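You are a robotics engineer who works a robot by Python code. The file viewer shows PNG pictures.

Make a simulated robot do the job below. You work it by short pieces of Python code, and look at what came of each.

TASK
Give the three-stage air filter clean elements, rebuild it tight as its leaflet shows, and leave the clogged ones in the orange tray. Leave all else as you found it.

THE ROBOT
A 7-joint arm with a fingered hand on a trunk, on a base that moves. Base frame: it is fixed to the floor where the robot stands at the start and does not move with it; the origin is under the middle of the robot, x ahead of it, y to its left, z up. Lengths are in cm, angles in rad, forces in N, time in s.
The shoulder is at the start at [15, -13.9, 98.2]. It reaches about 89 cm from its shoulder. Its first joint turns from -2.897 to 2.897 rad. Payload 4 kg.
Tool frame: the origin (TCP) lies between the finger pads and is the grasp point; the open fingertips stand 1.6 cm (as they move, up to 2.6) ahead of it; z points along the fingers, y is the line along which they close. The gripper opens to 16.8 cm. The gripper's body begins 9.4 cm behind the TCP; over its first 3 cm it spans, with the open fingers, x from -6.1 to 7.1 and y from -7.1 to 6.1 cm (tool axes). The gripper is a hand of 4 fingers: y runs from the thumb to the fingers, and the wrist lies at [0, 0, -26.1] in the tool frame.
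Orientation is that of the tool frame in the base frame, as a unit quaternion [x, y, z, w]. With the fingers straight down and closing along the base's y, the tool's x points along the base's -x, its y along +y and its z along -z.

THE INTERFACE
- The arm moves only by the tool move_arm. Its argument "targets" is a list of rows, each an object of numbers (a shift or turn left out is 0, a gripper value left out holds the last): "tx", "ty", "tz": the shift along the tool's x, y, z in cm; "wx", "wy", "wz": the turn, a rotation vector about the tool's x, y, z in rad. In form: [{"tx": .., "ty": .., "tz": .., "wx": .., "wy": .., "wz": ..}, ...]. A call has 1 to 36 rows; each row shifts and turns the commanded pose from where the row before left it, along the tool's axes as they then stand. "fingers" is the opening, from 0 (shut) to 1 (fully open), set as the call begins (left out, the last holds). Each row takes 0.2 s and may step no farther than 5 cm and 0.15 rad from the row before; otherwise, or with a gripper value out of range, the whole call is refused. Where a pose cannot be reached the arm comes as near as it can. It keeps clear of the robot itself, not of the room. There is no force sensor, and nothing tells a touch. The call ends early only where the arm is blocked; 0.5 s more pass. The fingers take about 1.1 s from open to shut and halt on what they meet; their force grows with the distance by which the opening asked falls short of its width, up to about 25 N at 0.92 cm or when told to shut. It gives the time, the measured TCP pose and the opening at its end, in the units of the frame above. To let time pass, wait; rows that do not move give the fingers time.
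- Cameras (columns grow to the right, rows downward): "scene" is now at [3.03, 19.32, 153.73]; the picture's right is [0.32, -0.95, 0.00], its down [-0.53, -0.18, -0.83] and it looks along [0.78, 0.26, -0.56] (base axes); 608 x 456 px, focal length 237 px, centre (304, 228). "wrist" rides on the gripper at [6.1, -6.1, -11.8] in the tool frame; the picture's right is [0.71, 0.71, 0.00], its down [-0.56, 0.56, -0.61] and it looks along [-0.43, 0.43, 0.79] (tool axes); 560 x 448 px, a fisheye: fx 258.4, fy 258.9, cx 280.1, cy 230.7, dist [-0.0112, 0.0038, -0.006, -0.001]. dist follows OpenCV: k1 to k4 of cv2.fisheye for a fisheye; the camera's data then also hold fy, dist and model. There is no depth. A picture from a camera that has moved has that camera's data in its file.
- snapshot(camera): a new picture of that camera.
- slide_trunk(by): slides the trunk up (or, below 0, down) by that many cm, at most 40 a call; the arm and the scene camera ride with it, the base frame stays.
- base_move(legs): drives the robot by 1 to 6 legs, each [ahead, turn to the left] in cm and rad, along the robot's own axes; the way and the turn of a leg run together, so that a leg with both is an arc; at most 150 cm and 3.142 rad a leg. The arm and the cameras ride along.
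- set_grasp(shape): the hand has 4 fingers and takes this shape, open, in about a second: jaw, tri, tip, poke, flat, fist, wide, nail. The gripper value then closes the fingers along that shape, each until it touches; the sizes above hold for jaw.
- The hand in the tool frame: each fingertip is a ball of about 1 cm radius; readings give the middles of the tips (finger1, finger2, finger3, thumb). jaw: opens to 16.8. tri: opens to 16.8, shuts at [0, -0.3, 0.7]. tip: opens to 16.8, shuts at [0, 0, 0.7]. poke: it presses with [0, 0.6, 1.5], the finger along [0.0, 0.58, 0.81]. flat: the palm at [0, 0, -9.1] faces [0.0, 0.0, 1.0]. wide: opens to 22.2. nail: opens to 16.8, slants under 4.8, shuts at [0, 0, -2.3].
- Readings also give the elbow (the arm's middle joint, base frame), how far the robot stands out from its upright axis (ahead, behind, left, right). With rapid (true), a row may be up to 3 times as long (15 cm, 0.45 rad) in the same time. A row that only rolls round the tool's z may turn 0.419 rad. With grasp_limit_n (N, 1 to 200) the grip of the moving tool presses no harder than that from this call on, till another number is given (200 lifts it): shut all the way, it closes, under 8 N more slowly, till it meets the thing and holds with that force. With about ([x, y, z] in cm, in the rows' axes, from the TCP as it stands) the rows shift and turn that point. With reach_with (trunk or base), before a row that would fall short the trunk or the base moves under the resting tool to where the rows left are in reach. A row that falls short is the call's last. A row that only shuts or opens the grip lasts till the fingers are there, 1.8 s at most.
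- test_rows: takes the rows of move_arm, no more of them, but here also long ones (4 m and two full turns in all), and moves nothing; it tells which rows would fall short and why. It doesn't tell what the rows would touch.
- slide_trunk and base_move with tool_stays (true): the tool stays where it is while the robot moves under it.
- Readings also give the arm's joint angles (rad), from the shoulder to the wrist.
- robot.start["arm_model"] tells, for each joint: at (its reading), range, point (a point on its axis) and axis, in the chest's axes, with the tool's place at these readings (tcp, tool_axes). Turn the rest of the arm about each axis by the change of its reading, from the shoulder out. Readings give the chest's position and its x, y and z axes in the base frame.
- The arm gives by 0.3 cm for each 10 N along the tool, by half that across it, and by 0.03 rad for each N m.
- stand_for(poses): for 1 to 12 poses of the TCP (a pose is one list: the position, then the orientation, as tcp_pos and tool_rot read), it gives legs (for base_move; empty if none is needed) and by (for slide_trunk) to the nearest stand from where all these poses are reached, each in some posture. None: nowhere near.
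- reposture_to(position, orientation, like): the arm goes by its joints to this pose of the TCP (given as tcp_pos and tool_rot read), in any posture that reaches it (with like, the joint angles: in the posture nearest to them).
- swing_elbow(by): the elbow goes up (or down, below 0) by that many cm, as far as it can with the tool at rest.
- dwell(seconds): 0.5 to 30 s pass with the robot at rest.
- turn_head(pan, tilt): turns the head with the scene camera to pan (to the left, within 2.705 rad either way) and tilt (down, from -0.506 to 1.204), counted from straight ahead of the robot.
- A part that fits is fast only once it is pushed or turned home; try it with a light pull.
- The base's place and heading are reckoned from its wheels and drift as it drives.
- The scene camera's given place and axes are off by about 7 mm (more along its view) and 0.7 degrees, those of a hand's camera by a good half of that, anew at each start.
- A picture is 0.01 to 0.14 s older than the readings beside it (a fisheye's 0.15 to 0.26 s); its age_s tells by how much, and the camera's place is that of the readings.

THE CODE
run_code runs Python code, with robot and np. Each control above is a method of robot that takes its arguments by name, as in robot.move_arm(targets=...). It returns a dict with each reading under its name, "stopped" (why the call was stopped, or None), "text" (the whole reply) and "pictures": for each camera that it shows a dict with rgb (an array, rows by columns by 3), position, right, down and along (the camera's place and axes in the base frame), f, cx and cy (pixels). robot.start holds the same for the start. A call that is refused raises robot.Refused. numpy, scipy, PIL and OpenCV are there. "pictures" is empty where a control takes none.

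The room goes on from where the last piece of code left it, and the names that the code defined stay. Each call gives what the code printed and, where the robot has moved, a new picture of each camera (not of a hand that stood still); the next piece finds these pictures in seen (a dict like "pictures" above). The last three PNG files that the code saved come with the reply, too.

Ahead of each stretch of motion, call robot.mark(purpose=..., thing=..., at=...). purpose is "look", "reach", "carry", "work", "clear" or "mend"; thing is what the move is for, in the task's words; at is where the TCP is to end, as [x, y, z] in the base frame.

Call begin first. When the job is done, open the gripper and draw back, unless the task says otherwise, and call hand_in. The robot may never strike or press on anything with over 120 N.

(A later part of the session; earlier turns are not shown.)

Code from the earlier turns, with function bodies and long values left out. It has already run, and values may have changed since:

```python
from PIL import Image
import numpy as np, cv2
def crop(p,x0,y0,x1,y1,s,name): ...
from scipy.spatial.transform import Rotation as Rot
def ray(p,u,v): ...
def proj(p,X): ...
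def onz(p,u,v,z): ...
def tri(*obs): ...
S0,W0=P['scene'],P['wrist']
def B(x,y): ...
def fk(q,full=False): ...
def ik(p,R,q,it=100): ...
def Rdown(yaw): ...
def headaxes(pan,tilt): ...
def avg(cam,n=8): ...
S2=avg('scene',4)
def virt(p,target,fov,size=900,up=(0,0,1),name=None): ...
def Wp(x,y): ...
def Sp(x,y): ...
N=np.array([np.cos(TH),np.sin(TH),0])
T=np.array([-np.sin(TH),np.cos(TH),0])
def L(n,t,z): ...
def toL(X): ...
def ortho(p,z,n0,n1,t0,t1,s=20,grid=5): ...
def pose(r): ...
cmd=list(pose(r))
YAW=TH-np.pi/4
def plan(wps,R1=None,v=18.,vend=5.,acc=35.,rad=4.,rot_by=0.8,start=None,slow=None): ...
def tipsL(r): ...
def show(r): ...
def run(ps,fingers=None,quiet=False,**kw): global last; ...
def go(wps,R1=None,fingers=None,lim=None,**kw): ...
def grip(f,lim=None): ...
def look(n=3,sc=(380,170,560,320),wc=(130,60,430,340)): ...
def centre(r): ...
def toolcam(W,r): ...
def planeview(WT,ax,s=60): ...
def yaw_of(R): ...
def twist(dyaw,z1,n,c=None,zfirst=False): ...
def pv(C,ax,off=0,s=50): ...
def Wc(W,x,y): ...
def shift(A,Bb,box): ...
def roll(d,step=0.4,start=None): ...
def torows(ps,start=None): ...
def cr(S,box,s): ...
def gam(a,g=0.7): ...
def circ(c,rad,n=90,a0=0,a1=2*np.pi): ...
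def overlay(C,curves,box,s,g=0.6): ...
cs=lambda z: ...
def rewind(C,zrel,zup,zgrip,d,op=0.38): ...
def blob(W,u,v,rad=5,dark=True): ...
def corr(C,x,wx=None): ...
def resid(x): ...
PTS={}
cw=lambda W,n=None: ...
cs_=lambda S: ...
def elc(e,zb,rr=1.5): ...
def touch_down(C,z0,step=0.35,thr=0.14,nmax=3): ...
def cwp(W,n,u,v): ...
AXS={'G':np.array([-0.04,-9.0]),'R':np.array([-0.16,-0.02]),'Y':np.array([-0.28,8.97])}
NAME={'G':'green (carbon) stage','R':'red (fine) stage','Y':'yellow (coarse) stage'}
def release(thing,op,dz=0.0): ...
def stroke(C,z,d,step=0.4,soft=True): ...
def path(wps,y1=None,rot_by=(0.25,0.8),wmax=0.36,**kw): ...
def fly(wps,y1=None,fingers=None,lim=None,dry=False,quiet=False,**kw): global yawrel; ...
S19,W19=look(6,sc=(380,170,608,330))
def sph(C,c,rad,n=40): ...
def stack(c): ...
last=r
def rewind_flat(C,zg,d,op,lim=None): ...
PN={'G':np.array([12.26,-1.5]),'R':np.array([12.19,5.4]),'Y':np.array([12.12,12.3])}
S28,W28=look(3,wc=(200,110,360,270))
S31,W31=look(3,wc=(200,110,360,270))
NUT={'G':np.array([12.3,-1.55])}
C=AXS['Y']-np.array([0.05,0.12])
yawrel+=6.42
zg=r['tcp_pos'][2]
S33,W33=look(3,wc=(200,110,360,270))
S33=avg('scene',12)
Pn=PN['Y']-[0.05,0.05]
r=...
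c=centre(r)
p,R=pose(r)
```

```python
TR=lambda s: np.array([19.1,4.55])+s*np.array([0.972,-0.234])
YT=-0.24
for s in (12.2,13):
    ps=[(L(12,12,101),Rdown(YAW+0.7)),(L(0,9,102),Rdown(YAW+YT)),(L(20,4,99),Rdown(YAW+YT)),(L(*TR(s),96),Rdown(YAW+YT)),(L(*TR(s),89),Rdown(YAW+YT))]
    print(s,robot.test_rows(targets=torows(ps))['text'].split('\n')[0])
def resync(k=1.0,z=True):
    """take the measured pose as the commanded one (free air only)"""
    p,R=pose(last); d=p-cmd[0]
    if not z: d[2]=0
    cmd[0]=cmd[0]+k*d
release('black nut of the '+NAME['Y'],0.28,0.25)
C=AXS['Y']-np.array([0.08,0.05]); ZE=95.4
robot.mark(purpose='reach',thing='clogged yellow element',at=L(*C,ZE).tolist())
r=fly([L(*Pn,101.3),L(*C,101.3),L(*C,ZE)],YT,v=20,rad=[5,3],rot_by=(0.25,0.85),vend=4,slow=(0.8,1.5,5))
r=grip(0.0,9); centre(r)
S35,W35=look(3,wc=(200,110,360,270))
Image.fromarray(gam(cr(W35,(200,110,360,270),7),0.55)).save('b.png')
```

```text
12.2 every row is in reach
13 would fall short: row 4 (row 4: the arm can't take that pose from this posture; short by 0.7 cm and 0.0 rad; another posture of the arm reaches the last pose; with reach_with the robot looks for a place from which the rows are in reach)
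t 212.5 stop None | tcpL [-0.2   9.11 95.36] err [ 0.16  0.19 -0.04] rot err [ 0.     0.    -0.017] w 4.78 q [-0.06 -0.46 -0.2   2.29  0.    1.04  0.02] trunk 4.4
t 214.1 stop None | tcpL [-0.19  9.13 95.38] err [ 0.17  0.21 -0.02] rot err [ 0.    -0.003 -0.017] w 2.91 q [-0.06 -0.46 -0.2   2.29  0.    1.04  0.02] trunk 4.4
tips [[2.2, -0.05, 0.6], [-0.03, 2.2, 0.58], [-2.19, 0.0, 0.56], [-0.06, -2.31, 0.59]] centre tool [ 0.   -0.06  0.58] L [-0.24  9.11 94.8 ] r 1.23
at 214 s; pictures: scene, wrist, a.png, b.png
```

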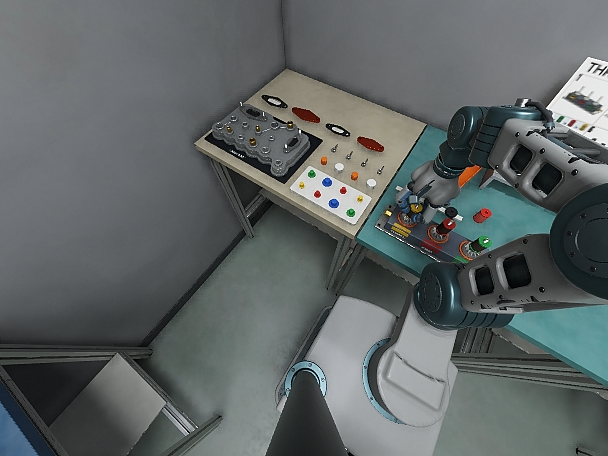

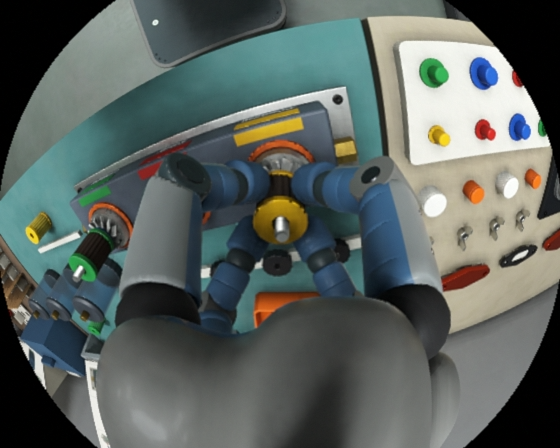

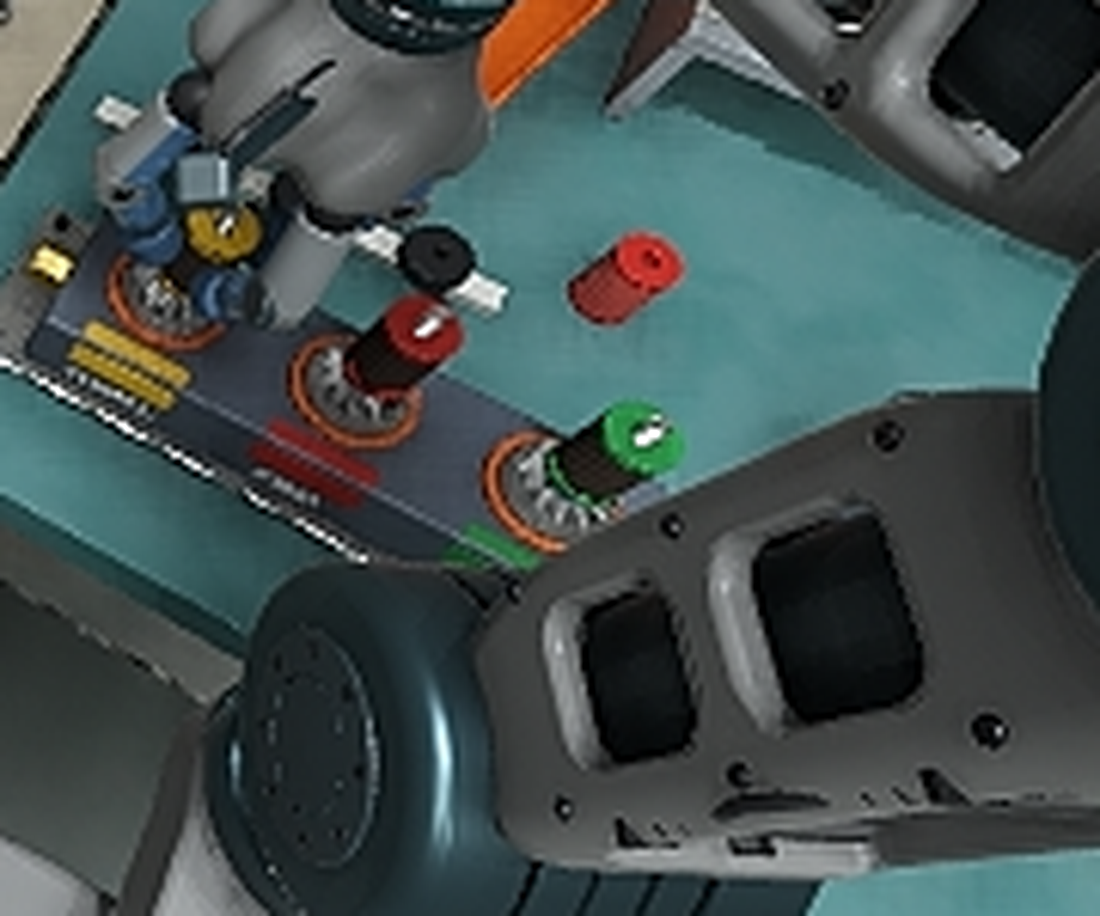

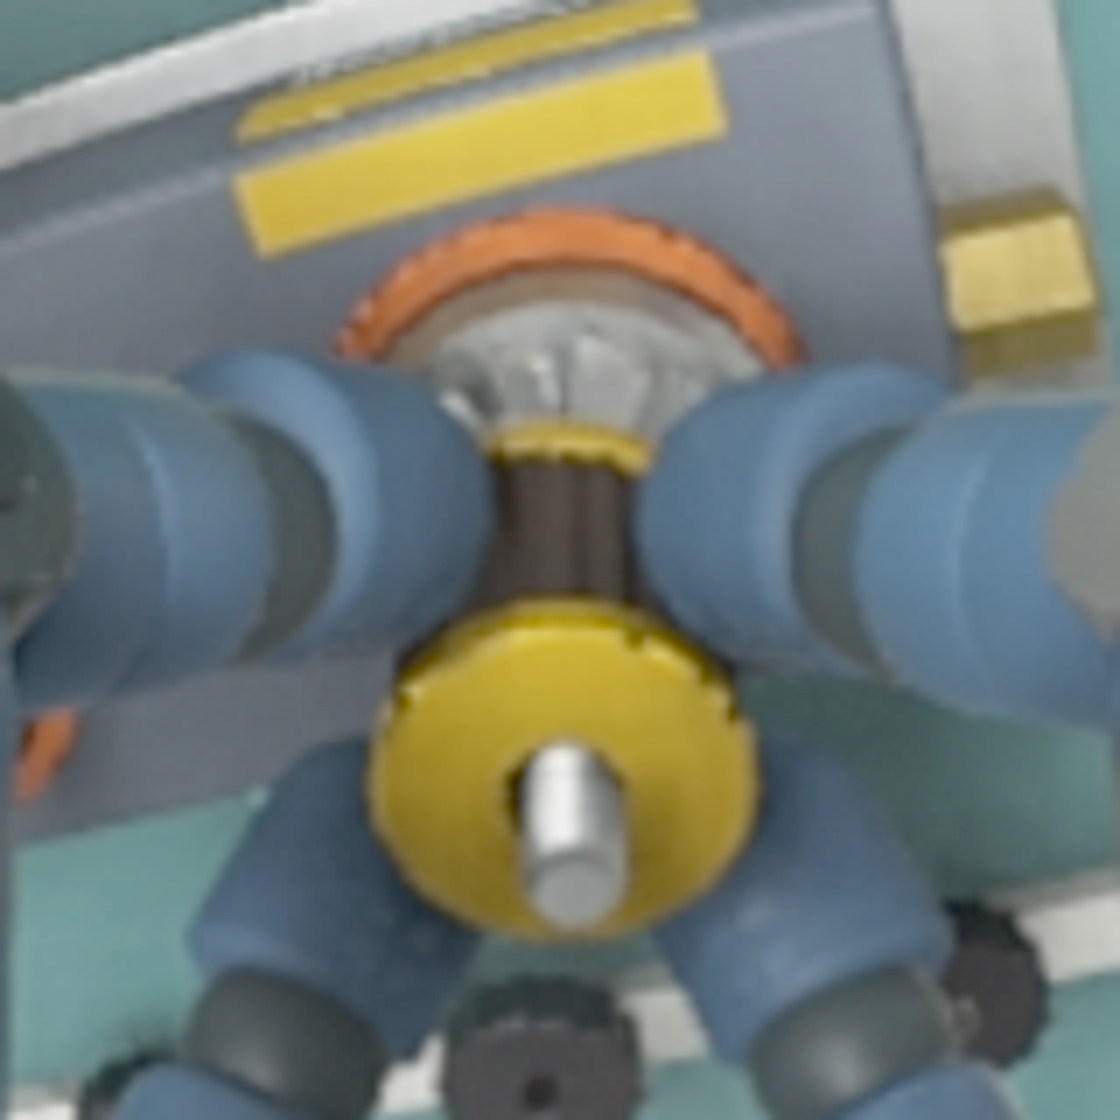

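```python
REF={'Y':(W35,pose(last)[0].copy())}
Ct=TR(12.1)
robot.mark(purpose='carry',thing='clogged yellow element',at=L(*Ct,88.8).tolist())
C2=C-np.array([0.03,0.05])
r=fly([L(*C2,103.5),L(*Ct,96),L(*Ct,88.85)],YT,v=22,rad=[2,4.5],slow=(2.0,1.0,3.5),vend=3)
centre(r)
S36,W36=look(4,sc=(380,130,530,280),wc=(150,60,410,320))
```

```text
t 217.9 stop None | tcpL [31.04  1.38 88.95] err [ 0.18 -0.34  0.1 ] rot err [ 0.    -0.003 -0.017] w 2.94 q [ 0.01 -0.1   1.01  0.76 -0.    1.37 -0.4 ] trunk 4.4
tips [[2.2, -0.05, 0.6], [-0.03, 2.2, 0.58], [-2.19, 0.0, 0.56], [-0.06, -2.31, 0.59]] centre tool [ 0.   -0.06  0.58] L [30.99  1.35 88.37] r 1.23
at 218 s; pictures: scene, wrist, a.png, b.png
```

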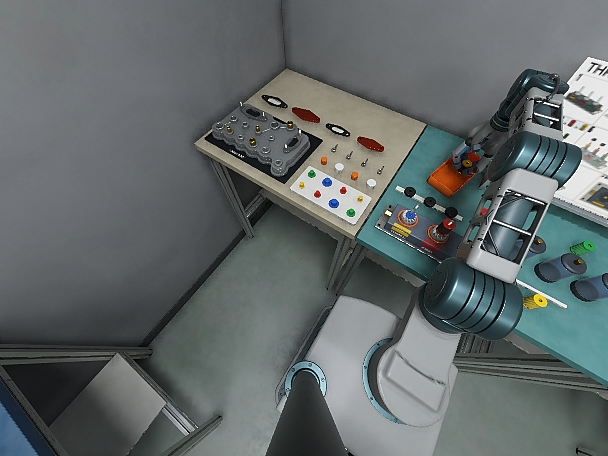

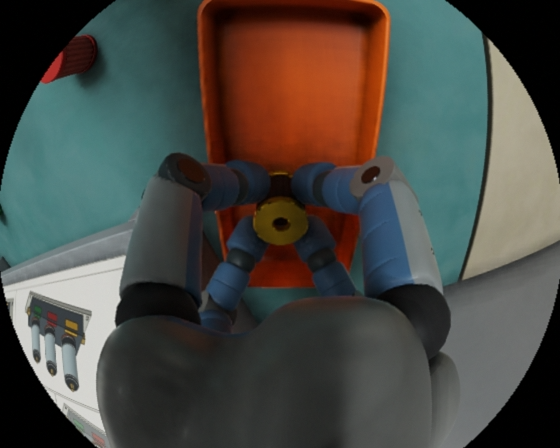

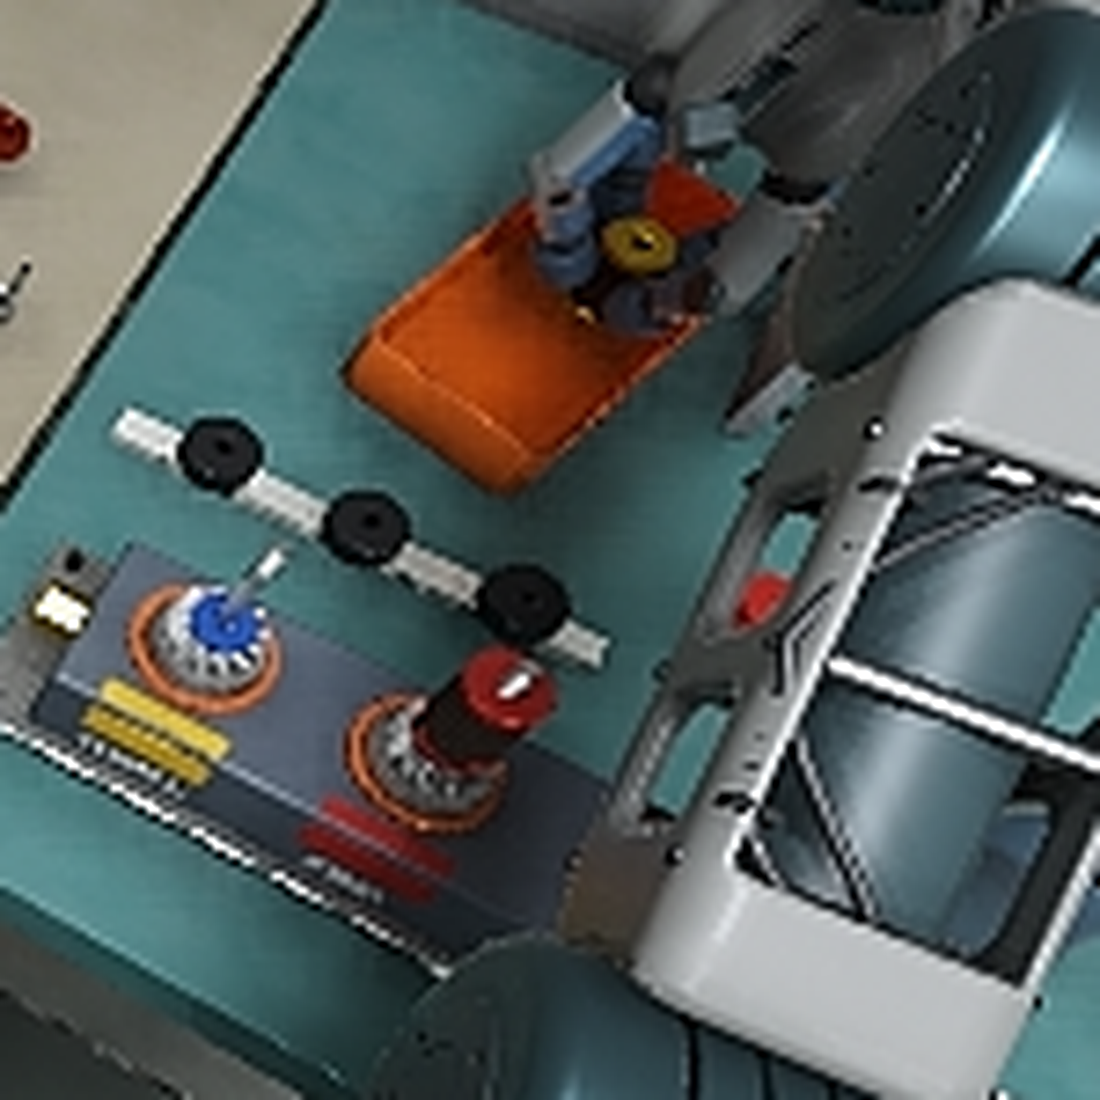

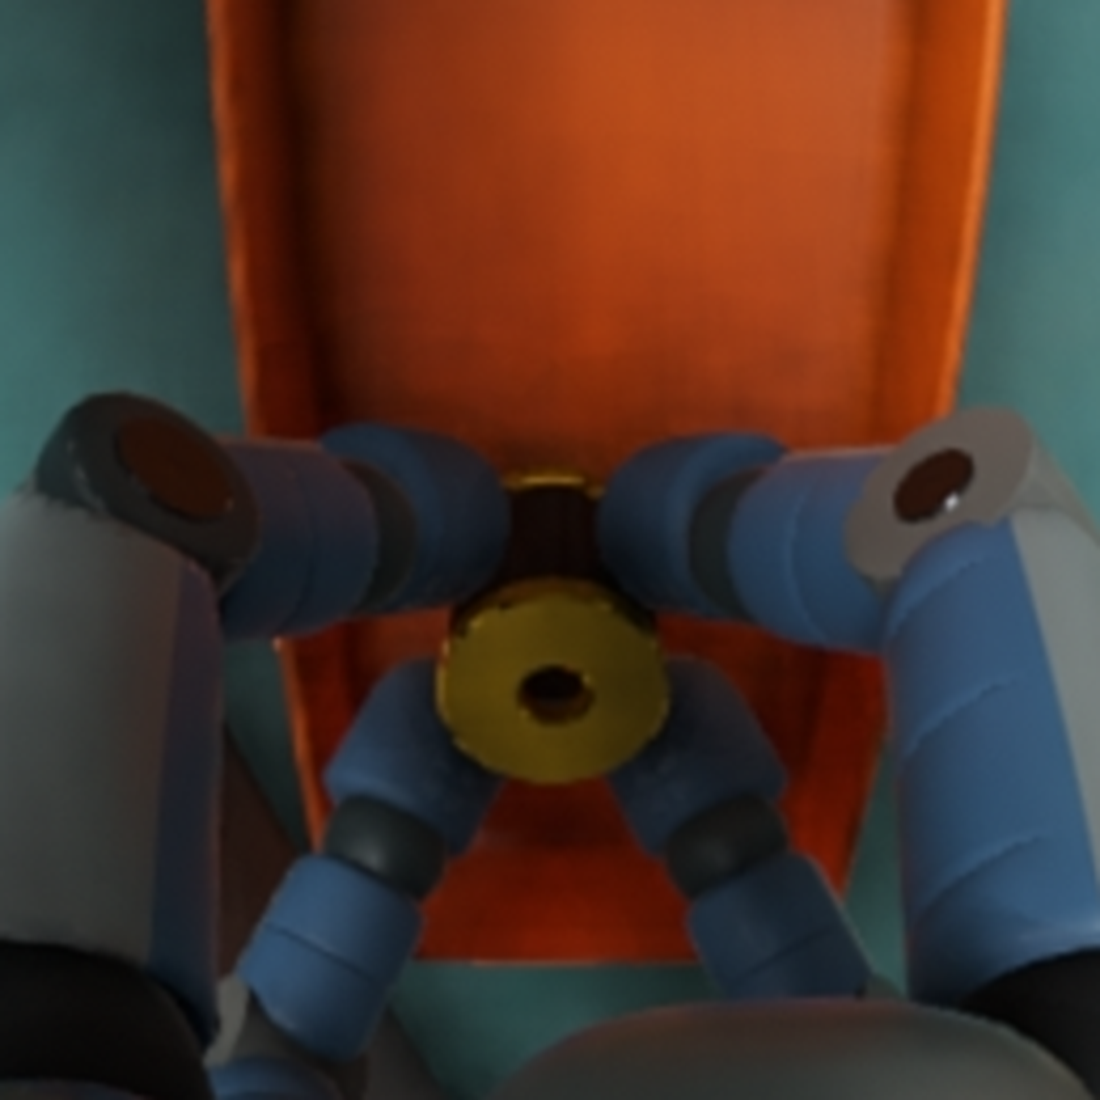

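```python
def resync(k=1.0,z=True):
    global yawrel
    p,R=pose(last); d=p-cmd[0]
    if not z: d[2]=0
    cmd[0]=cmd[0]+k*d
    e=Rot.from_matrix(R@cmd[1].T).as_rotvec()[2]*k
    yawrel+=e; cmd[1]=Rdown(YAW+yawrel)
resync(z=False)
release('clogged yellow element',0.26,-0.05)
EL={'Y':toL(PTS['yel'])[:2],'R':toL(PTS['red'])[:2],'G':toL(PTS['grn'])[:2]}
here=toL(cmd[0])
robot.mark(purpose='reach',thing='clean yellow element',at=L(*EL['Y'],88.5).tolist())
r=fly([L(*here[:2],95.5),L(17,-9,100.5),L(*EL['Y'],100.5),L(*EL['Y'],88.5)],YT,v=28,rad=[3,6,6],vend=4,slow=(1.0,2.0,6))
S37,W37=look(3,sc=(380,130,608,330),wc=(150,60,410,320))
```

```text
t 223.1 stop None | tcpL [ -2.7  -27.84  88.45] err [-0.12 -0.04 -0.05] rot err [ 0.002 -0.001  0.004] w 4.31 q [ 0.74 -0.24 -0.02  2.39 -0.    0.77 -1.02] trunk 4.4
at 223 s; pictures: scene, wrist, a.png, b.png
```

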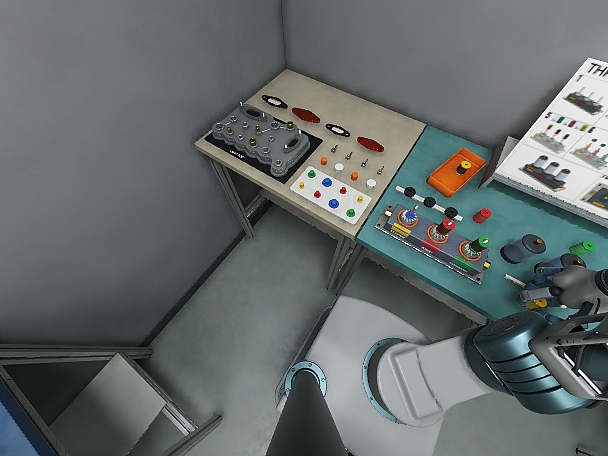

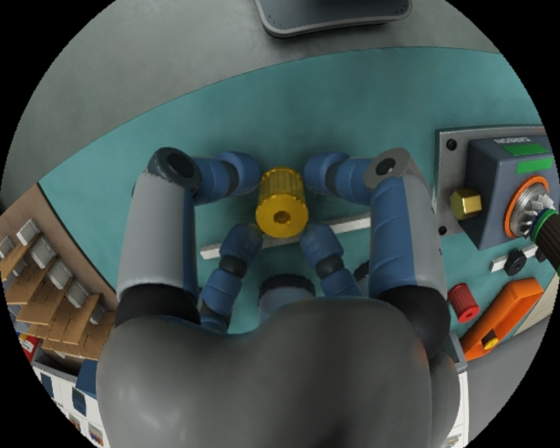

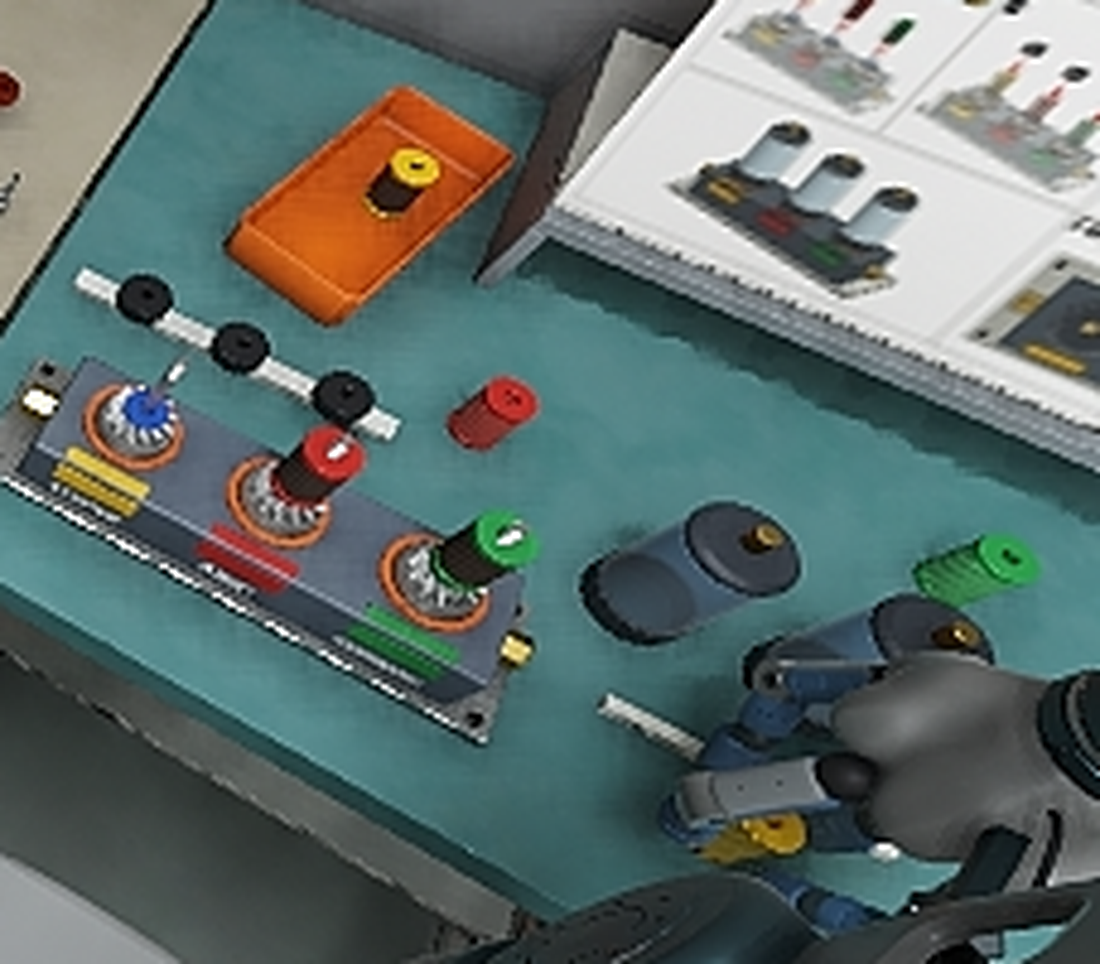

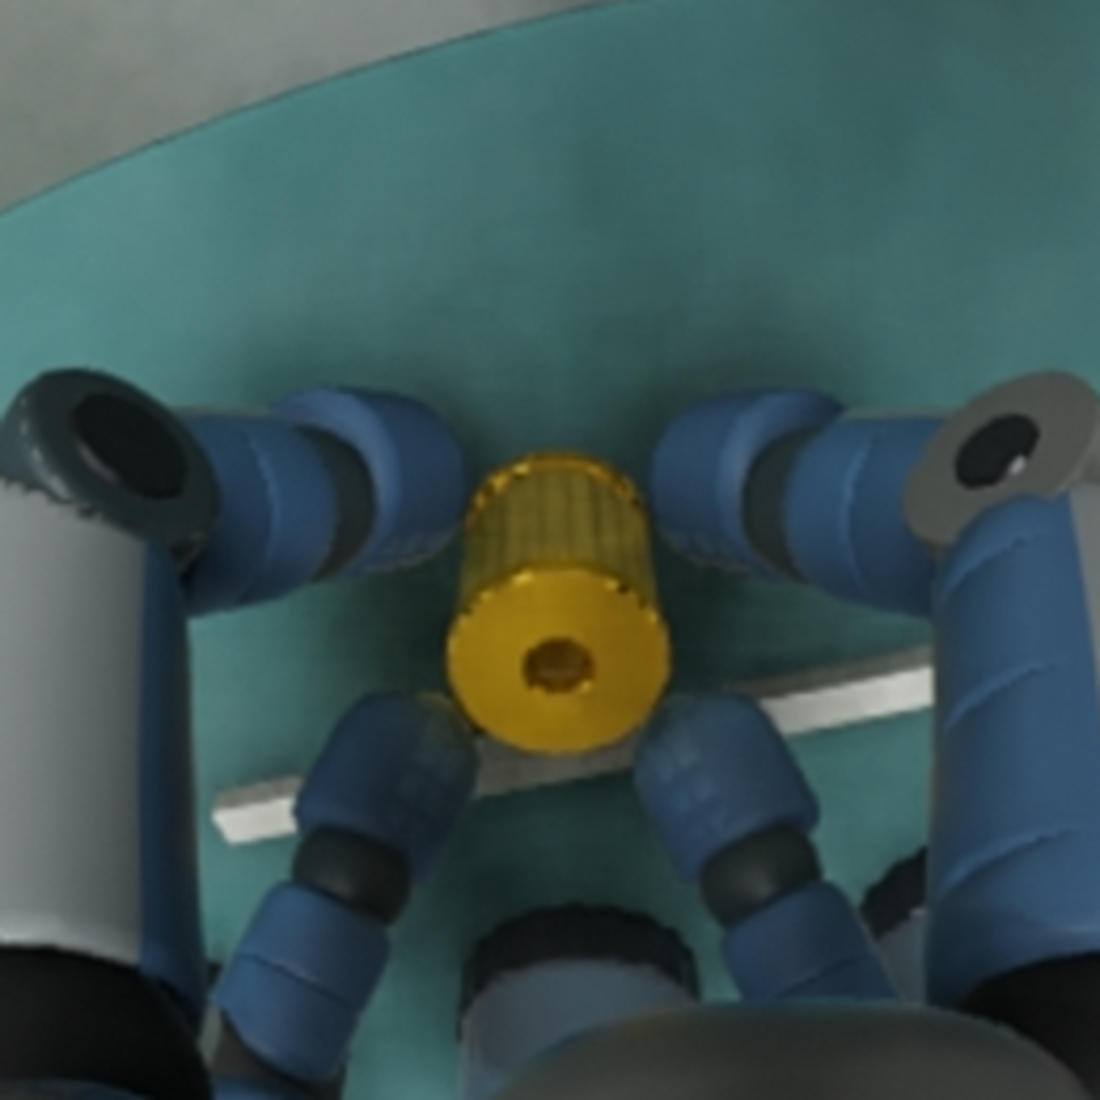

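```python
resync(z=False)
r=grip(0.0,9); c=centre(r); zg=r['tcp_pos'][2]
W38=avg('wrist',3)
AXS['Y']=np.array([-0.26,9.08])
def tcp_for(axis,c,R=None):
    R=cmd[1] if R is None else R; o=R@np.array([c[0],c[1],0]); return np.asarray(axis)-np.array([o@N,o@T])
Ci=tcp_for(AXS['Y'],c); dz=zg-84.65   # TCP above the element's bottom
here=toL(cmd[0])
robot.mark(purpose='carry',thing='clean yellow element',at=L(*Ci,91.5+dz).tolist())
r=fly([L(*here[:2],103.5),L(*Ci,103.5),L(*Ci,96.95+dz)],YT,v=26,rad=[7,2],vend=3,slow=(1.0,1.0,4))
c=centre(r)
S39,W39=look(6,sc=(380,170,480,270),wc=(200,110,360,270))
Image.fromarray(np.hstack([gam(cr(W,(240,150,325,255),8),0.6) for W in (W35,W39)])).save('b.png')
```

```text
t 224.8 stop None | tcpL [ -2.71 -27.83  88.47] err [-0.01  0.01 -0.03] rot err [ 0.    -0.003  0.   ] w 2.63 q [ 0.74 -0.24 -0.02  2.39 -0.    0.78 -1.02] trunk 4.4
tips [[2.17, -0.02, 0.65], [0.0, 2.24, 0.59], [-2.26, 0.0, 0.58], [-0.03, -2.09, 0.63]] centre tool [-0.04  0.07  0.61] L [ -2.62 -27.83  87.86] r 1.19
t 228.5 stop None | tcpL [ -0.22   9.   100.9 ] err [ 0.13 -0.08  0.13] rot err [-0.002 -0.009 -0.008] w 2.59 q [-0.14 -0.34 -0.29  2.17  0.01  1.25 -0.04] trunk 4.4
tips [[2.17, -0.02, 0.65], [0.04, 2.3, 0.64], [-2.26, 0.0, 0.58], [-0.03, -2.09, 0.63]] centre tool [-0.04  0.11  0.62] L [ -0.1    9.02 100.28] r 1.21
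at 228 s; pictures: scene, wrist, a.png, b.png
```

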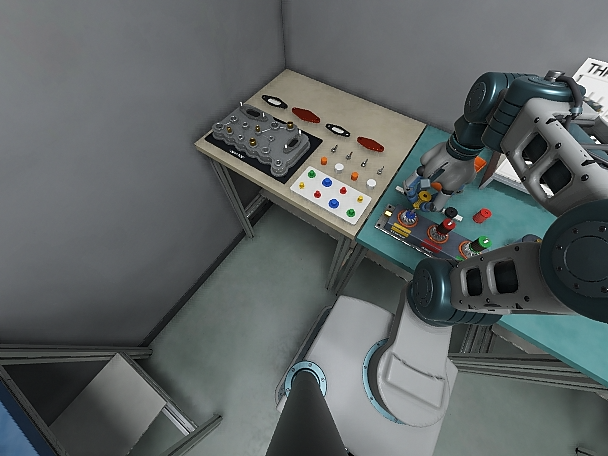

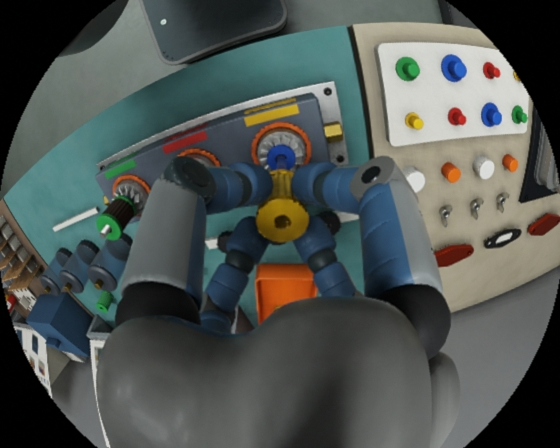

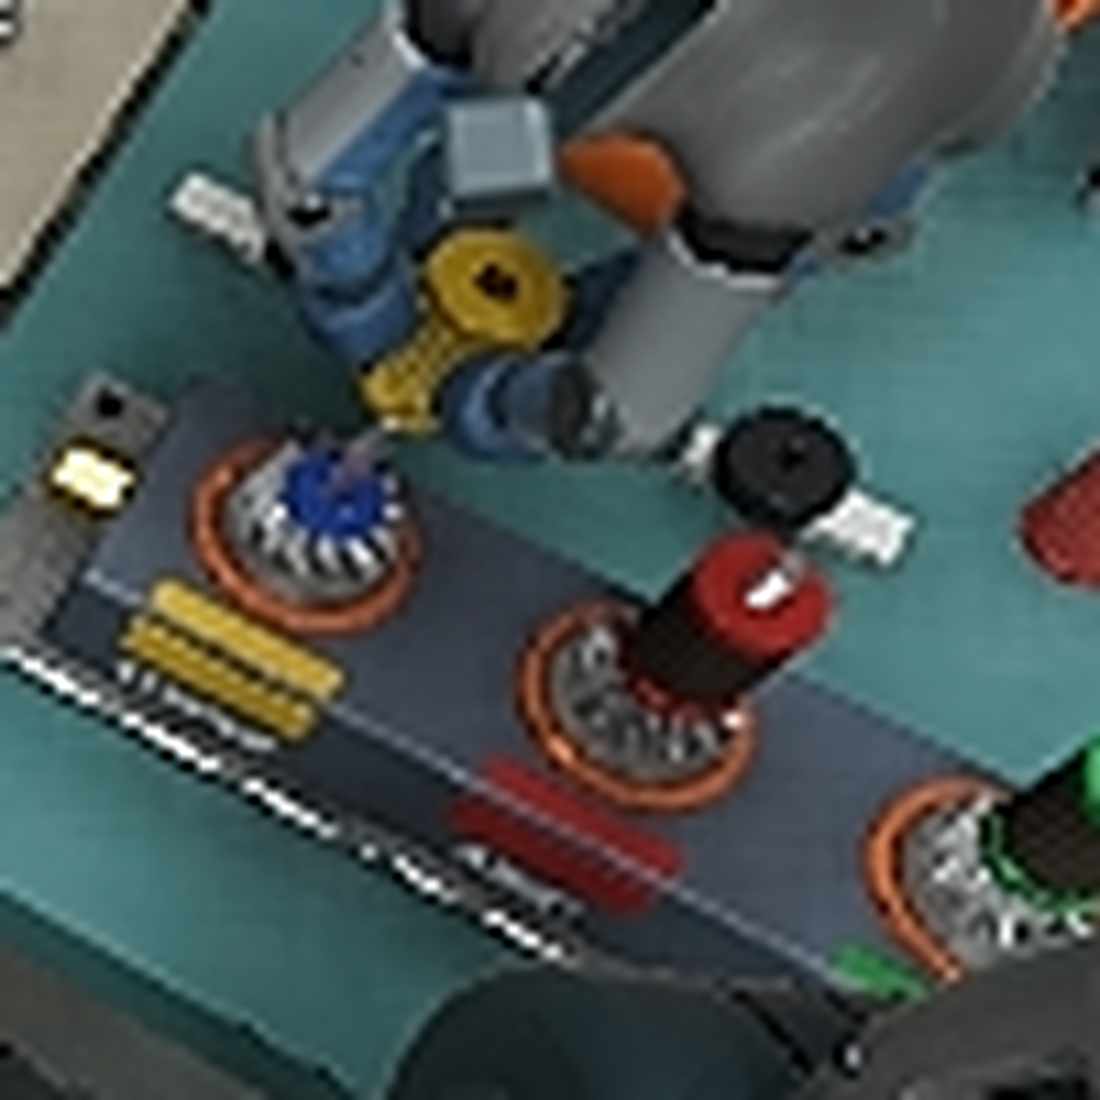

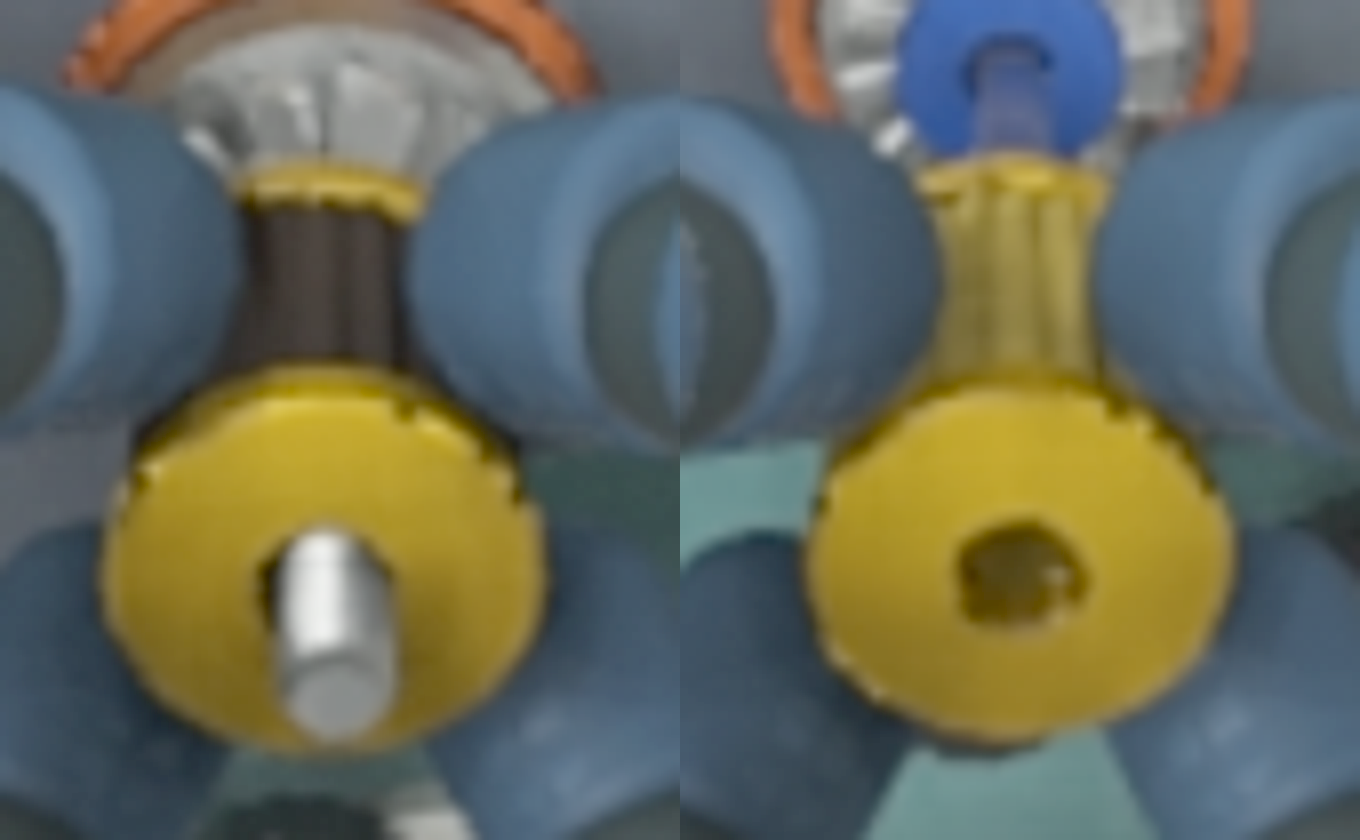

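```python
resync()
Ci=np.array([-0.18,9.04])
def insert(C,z_in,z_seat,lead=None,v=3.0):
    r=fly([L(*C,cmd[0][2]-0.25),L(*C,z_in)],v=v,vend=v,rad=0.1)
    blocked=r['tcp_pos'][2]-z_in>0.22
    if blocked: print('BLOCKED'); return r,False
    r=fly([L(*C,z_seat)],v=7,vend=3,slow=(0,0.6,3))
    return r,True
r,ok=insert(Ci,95.75+dz,91.5+dz-0.15); centre(r)
S40,W40=look(4,sc=(380,170,480,270),wc=(200,110,360,270))
Image.fromarray(np.hstack([gam(cr(W,(240,150,325,255),8),0.6) for W in (W35,W40)])).save('b.png')
```

```text
t 229.6 stop None | tcpL [-0.14  9.11 99.39] err [ 0.04  0.07 -0.18] rot err [-0.003 -0.003  0.002] w 2.62 q [-0.14 -0.33 -0.27  2.21  0.01  1.2  -0.04] trunk 4.4
t 231.1 stop None | tcpL [-0.15  9.14 95.5 ] err [0.03 0.1  0.33] rot err [-0.001 -0.01  -0.   ] w 2.77 q [-0.14 -0.34 -0.22  2.31  0.01  1.04 -0.04] trunk 4.4
tips [[2.17, -0.02, 0.65], [0.03, 2.21, 0.63], [-2.36, 0.04, 0.54], [-0.03, -2.09, 0.63]] centre tool [-0.1   0.06  0.61] L [-0.04  9.08 94.89] r 1.21
at 231 s; pictures: scene, wrist, a.png, b.png
```

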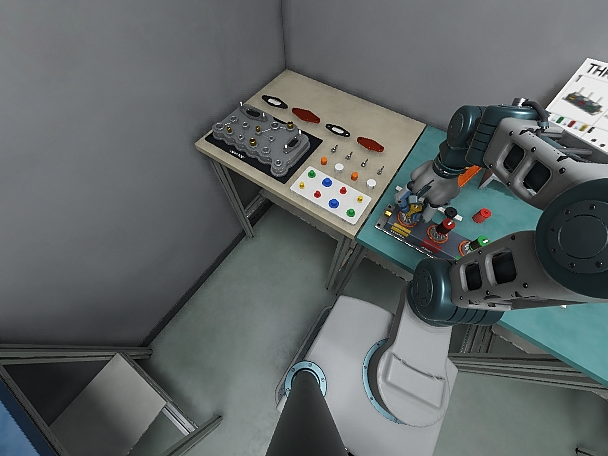

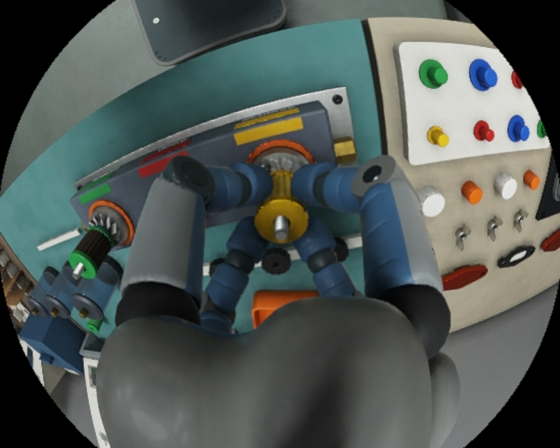

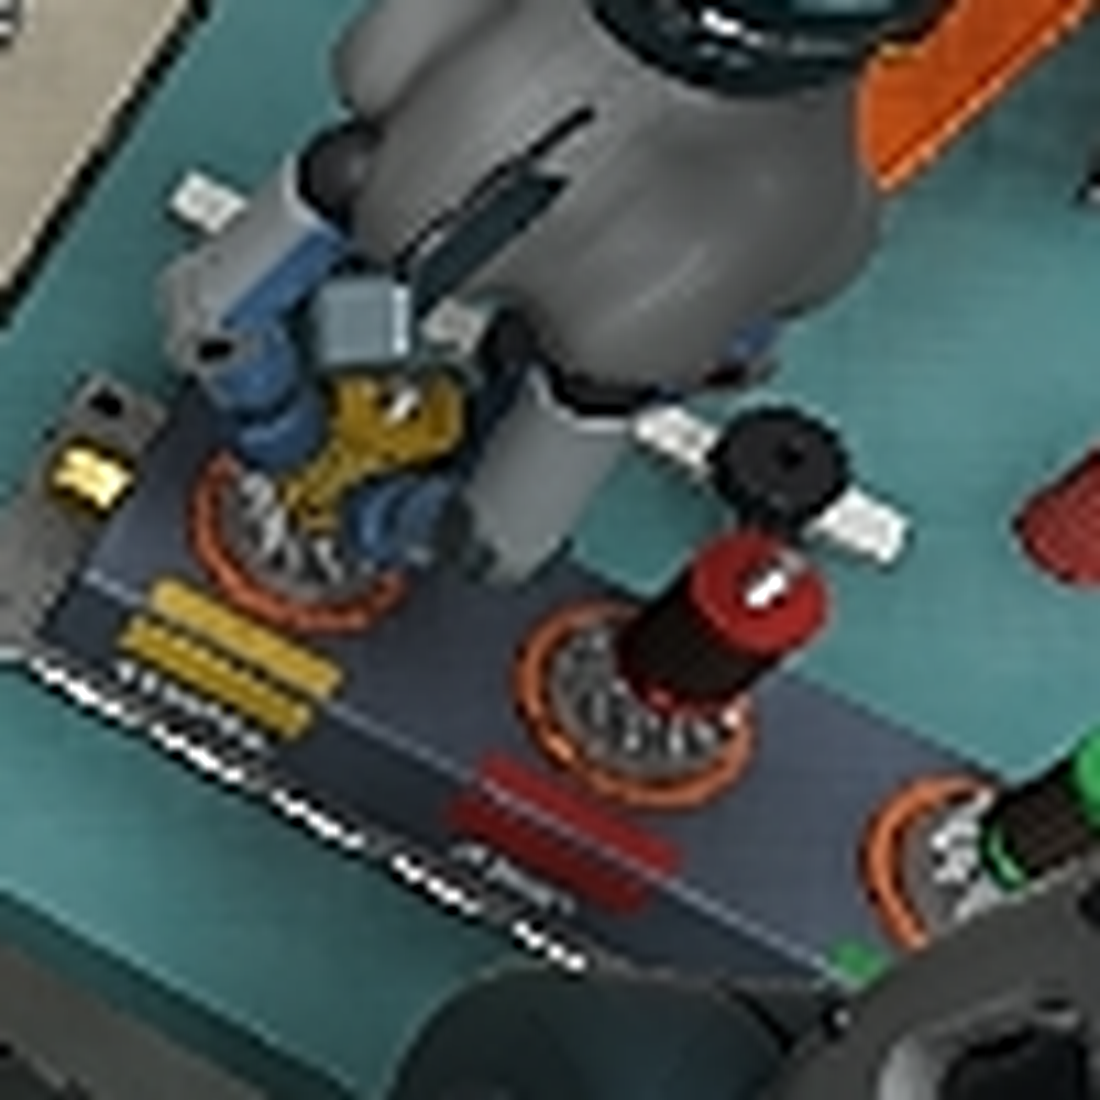

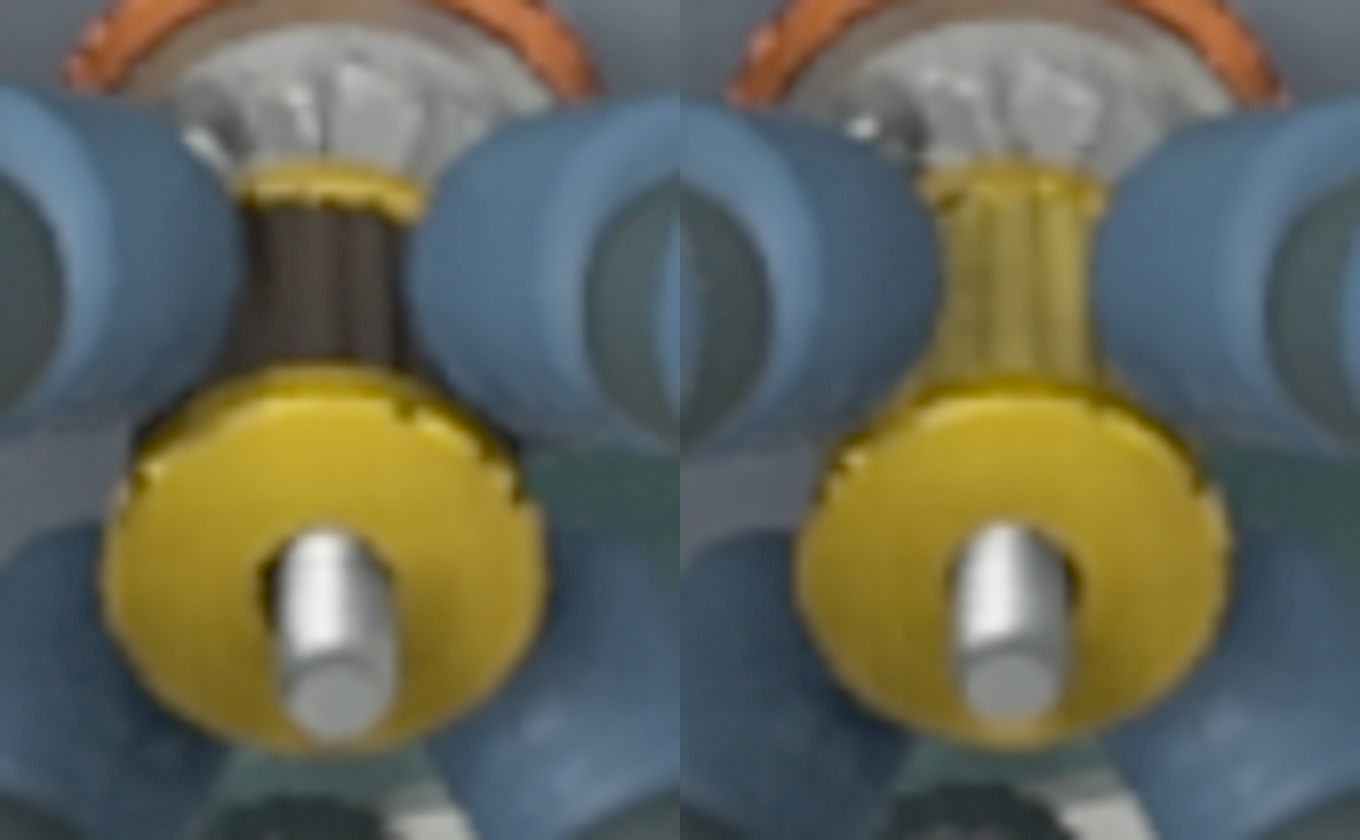

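```python
release('clean yellow element',0.27,0.25)
here=toL(cmd[0]); AXS['R']=np.array([-0.12,0.04]); C=AXS['R']-np.array([0.04,0.08])
robot.mark(purpose='reach',thing='clogged red element',at=L(*C,ZE).tolist())
r=fly([L(*here[:2],101),L(*C,101),L(*C,ZE)],YT,v=16,rad=[2.5,2.5],vend=4,slow=(0.8,1.5,5))
resync()
r=grip(0.0,9); c=centre(r); zg=r['tcp_pos'][2]
W41=avg('wrist',4); REF['R']=(W41,pose(last)[0].copy())
assert 2.4<r['grip_width']<3.2 and np.hypot(*c[:2])<0.25
Ct=TR(8.0); here=toL(cmd[0])
robot.mark(purpose='carry',thing='clogged red element',at=L(*Ct,88.8).tolist())
r=fly([L(*here[:2],103.5),L(*Ct,97.5),L(*Ct,zg-6.55)],YT,v=22,rad=[2,4],slow=(2.0,1.0,3.5),vend=3)
centre(r)
S42,W42=look(4,sc=(380,130,530,280),wc=(150,60,410,320))
Image.fromarray(gam(cr(W41,(240,150,325,255),8),0.6)).save('c.png')
```

```text
t 234.3 stop None | tcpL [-0.06 -0.05 95.41] err [ 0.1  -0.01  0.01] rot err [ 0.002 -0.001  0.004] w 4.67 q [ 0.07 -0.32 -0.31  2.39 -0.    1.06 -0.27] trunk 4.4
t 235.6 stop None | tcpL [-0.03 -0.03 95.36] err [ 0.03  0.02 -0.05] rot err [ 0.002 -0.001  0.   ] w 2.74 q [ 0.07 -0.32 -0.3   2.39 -0.    1.06 -0.27] trunk 4.4
tips [[2.35, 0.02, 0.65], [0.09, 2.26, 0.69], [-2.08, -0.02, 0.7], [-0.01, -2.28, 0.57]] centre tool [ 0.13 -0.01  0.65] L [-0.11  0.08 94.71] r 1.24
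t 239.3 stop None | tcpL [26.91  2.55 88.85] err [ 0.03 -0.13  0.04] rot err [ 0.002 -0.001  0.004] w 2.73 q [ 0.01 -0.14  0.79  1.16 -0.    1.19 -0.39] trunk 4.4
tips [[2.24, 0.0, 0.61], [0.09, 2.26, 0.69], [-2.08, -0.02, 0.7], [0.01, -2.23, 0.6]] centre tool [0.08 0.01 0.65] L [26.88  2.62 88.2 ] r 1.2
at 239 s; pictures: scene, wrist, a.png, b.png, c.png
```

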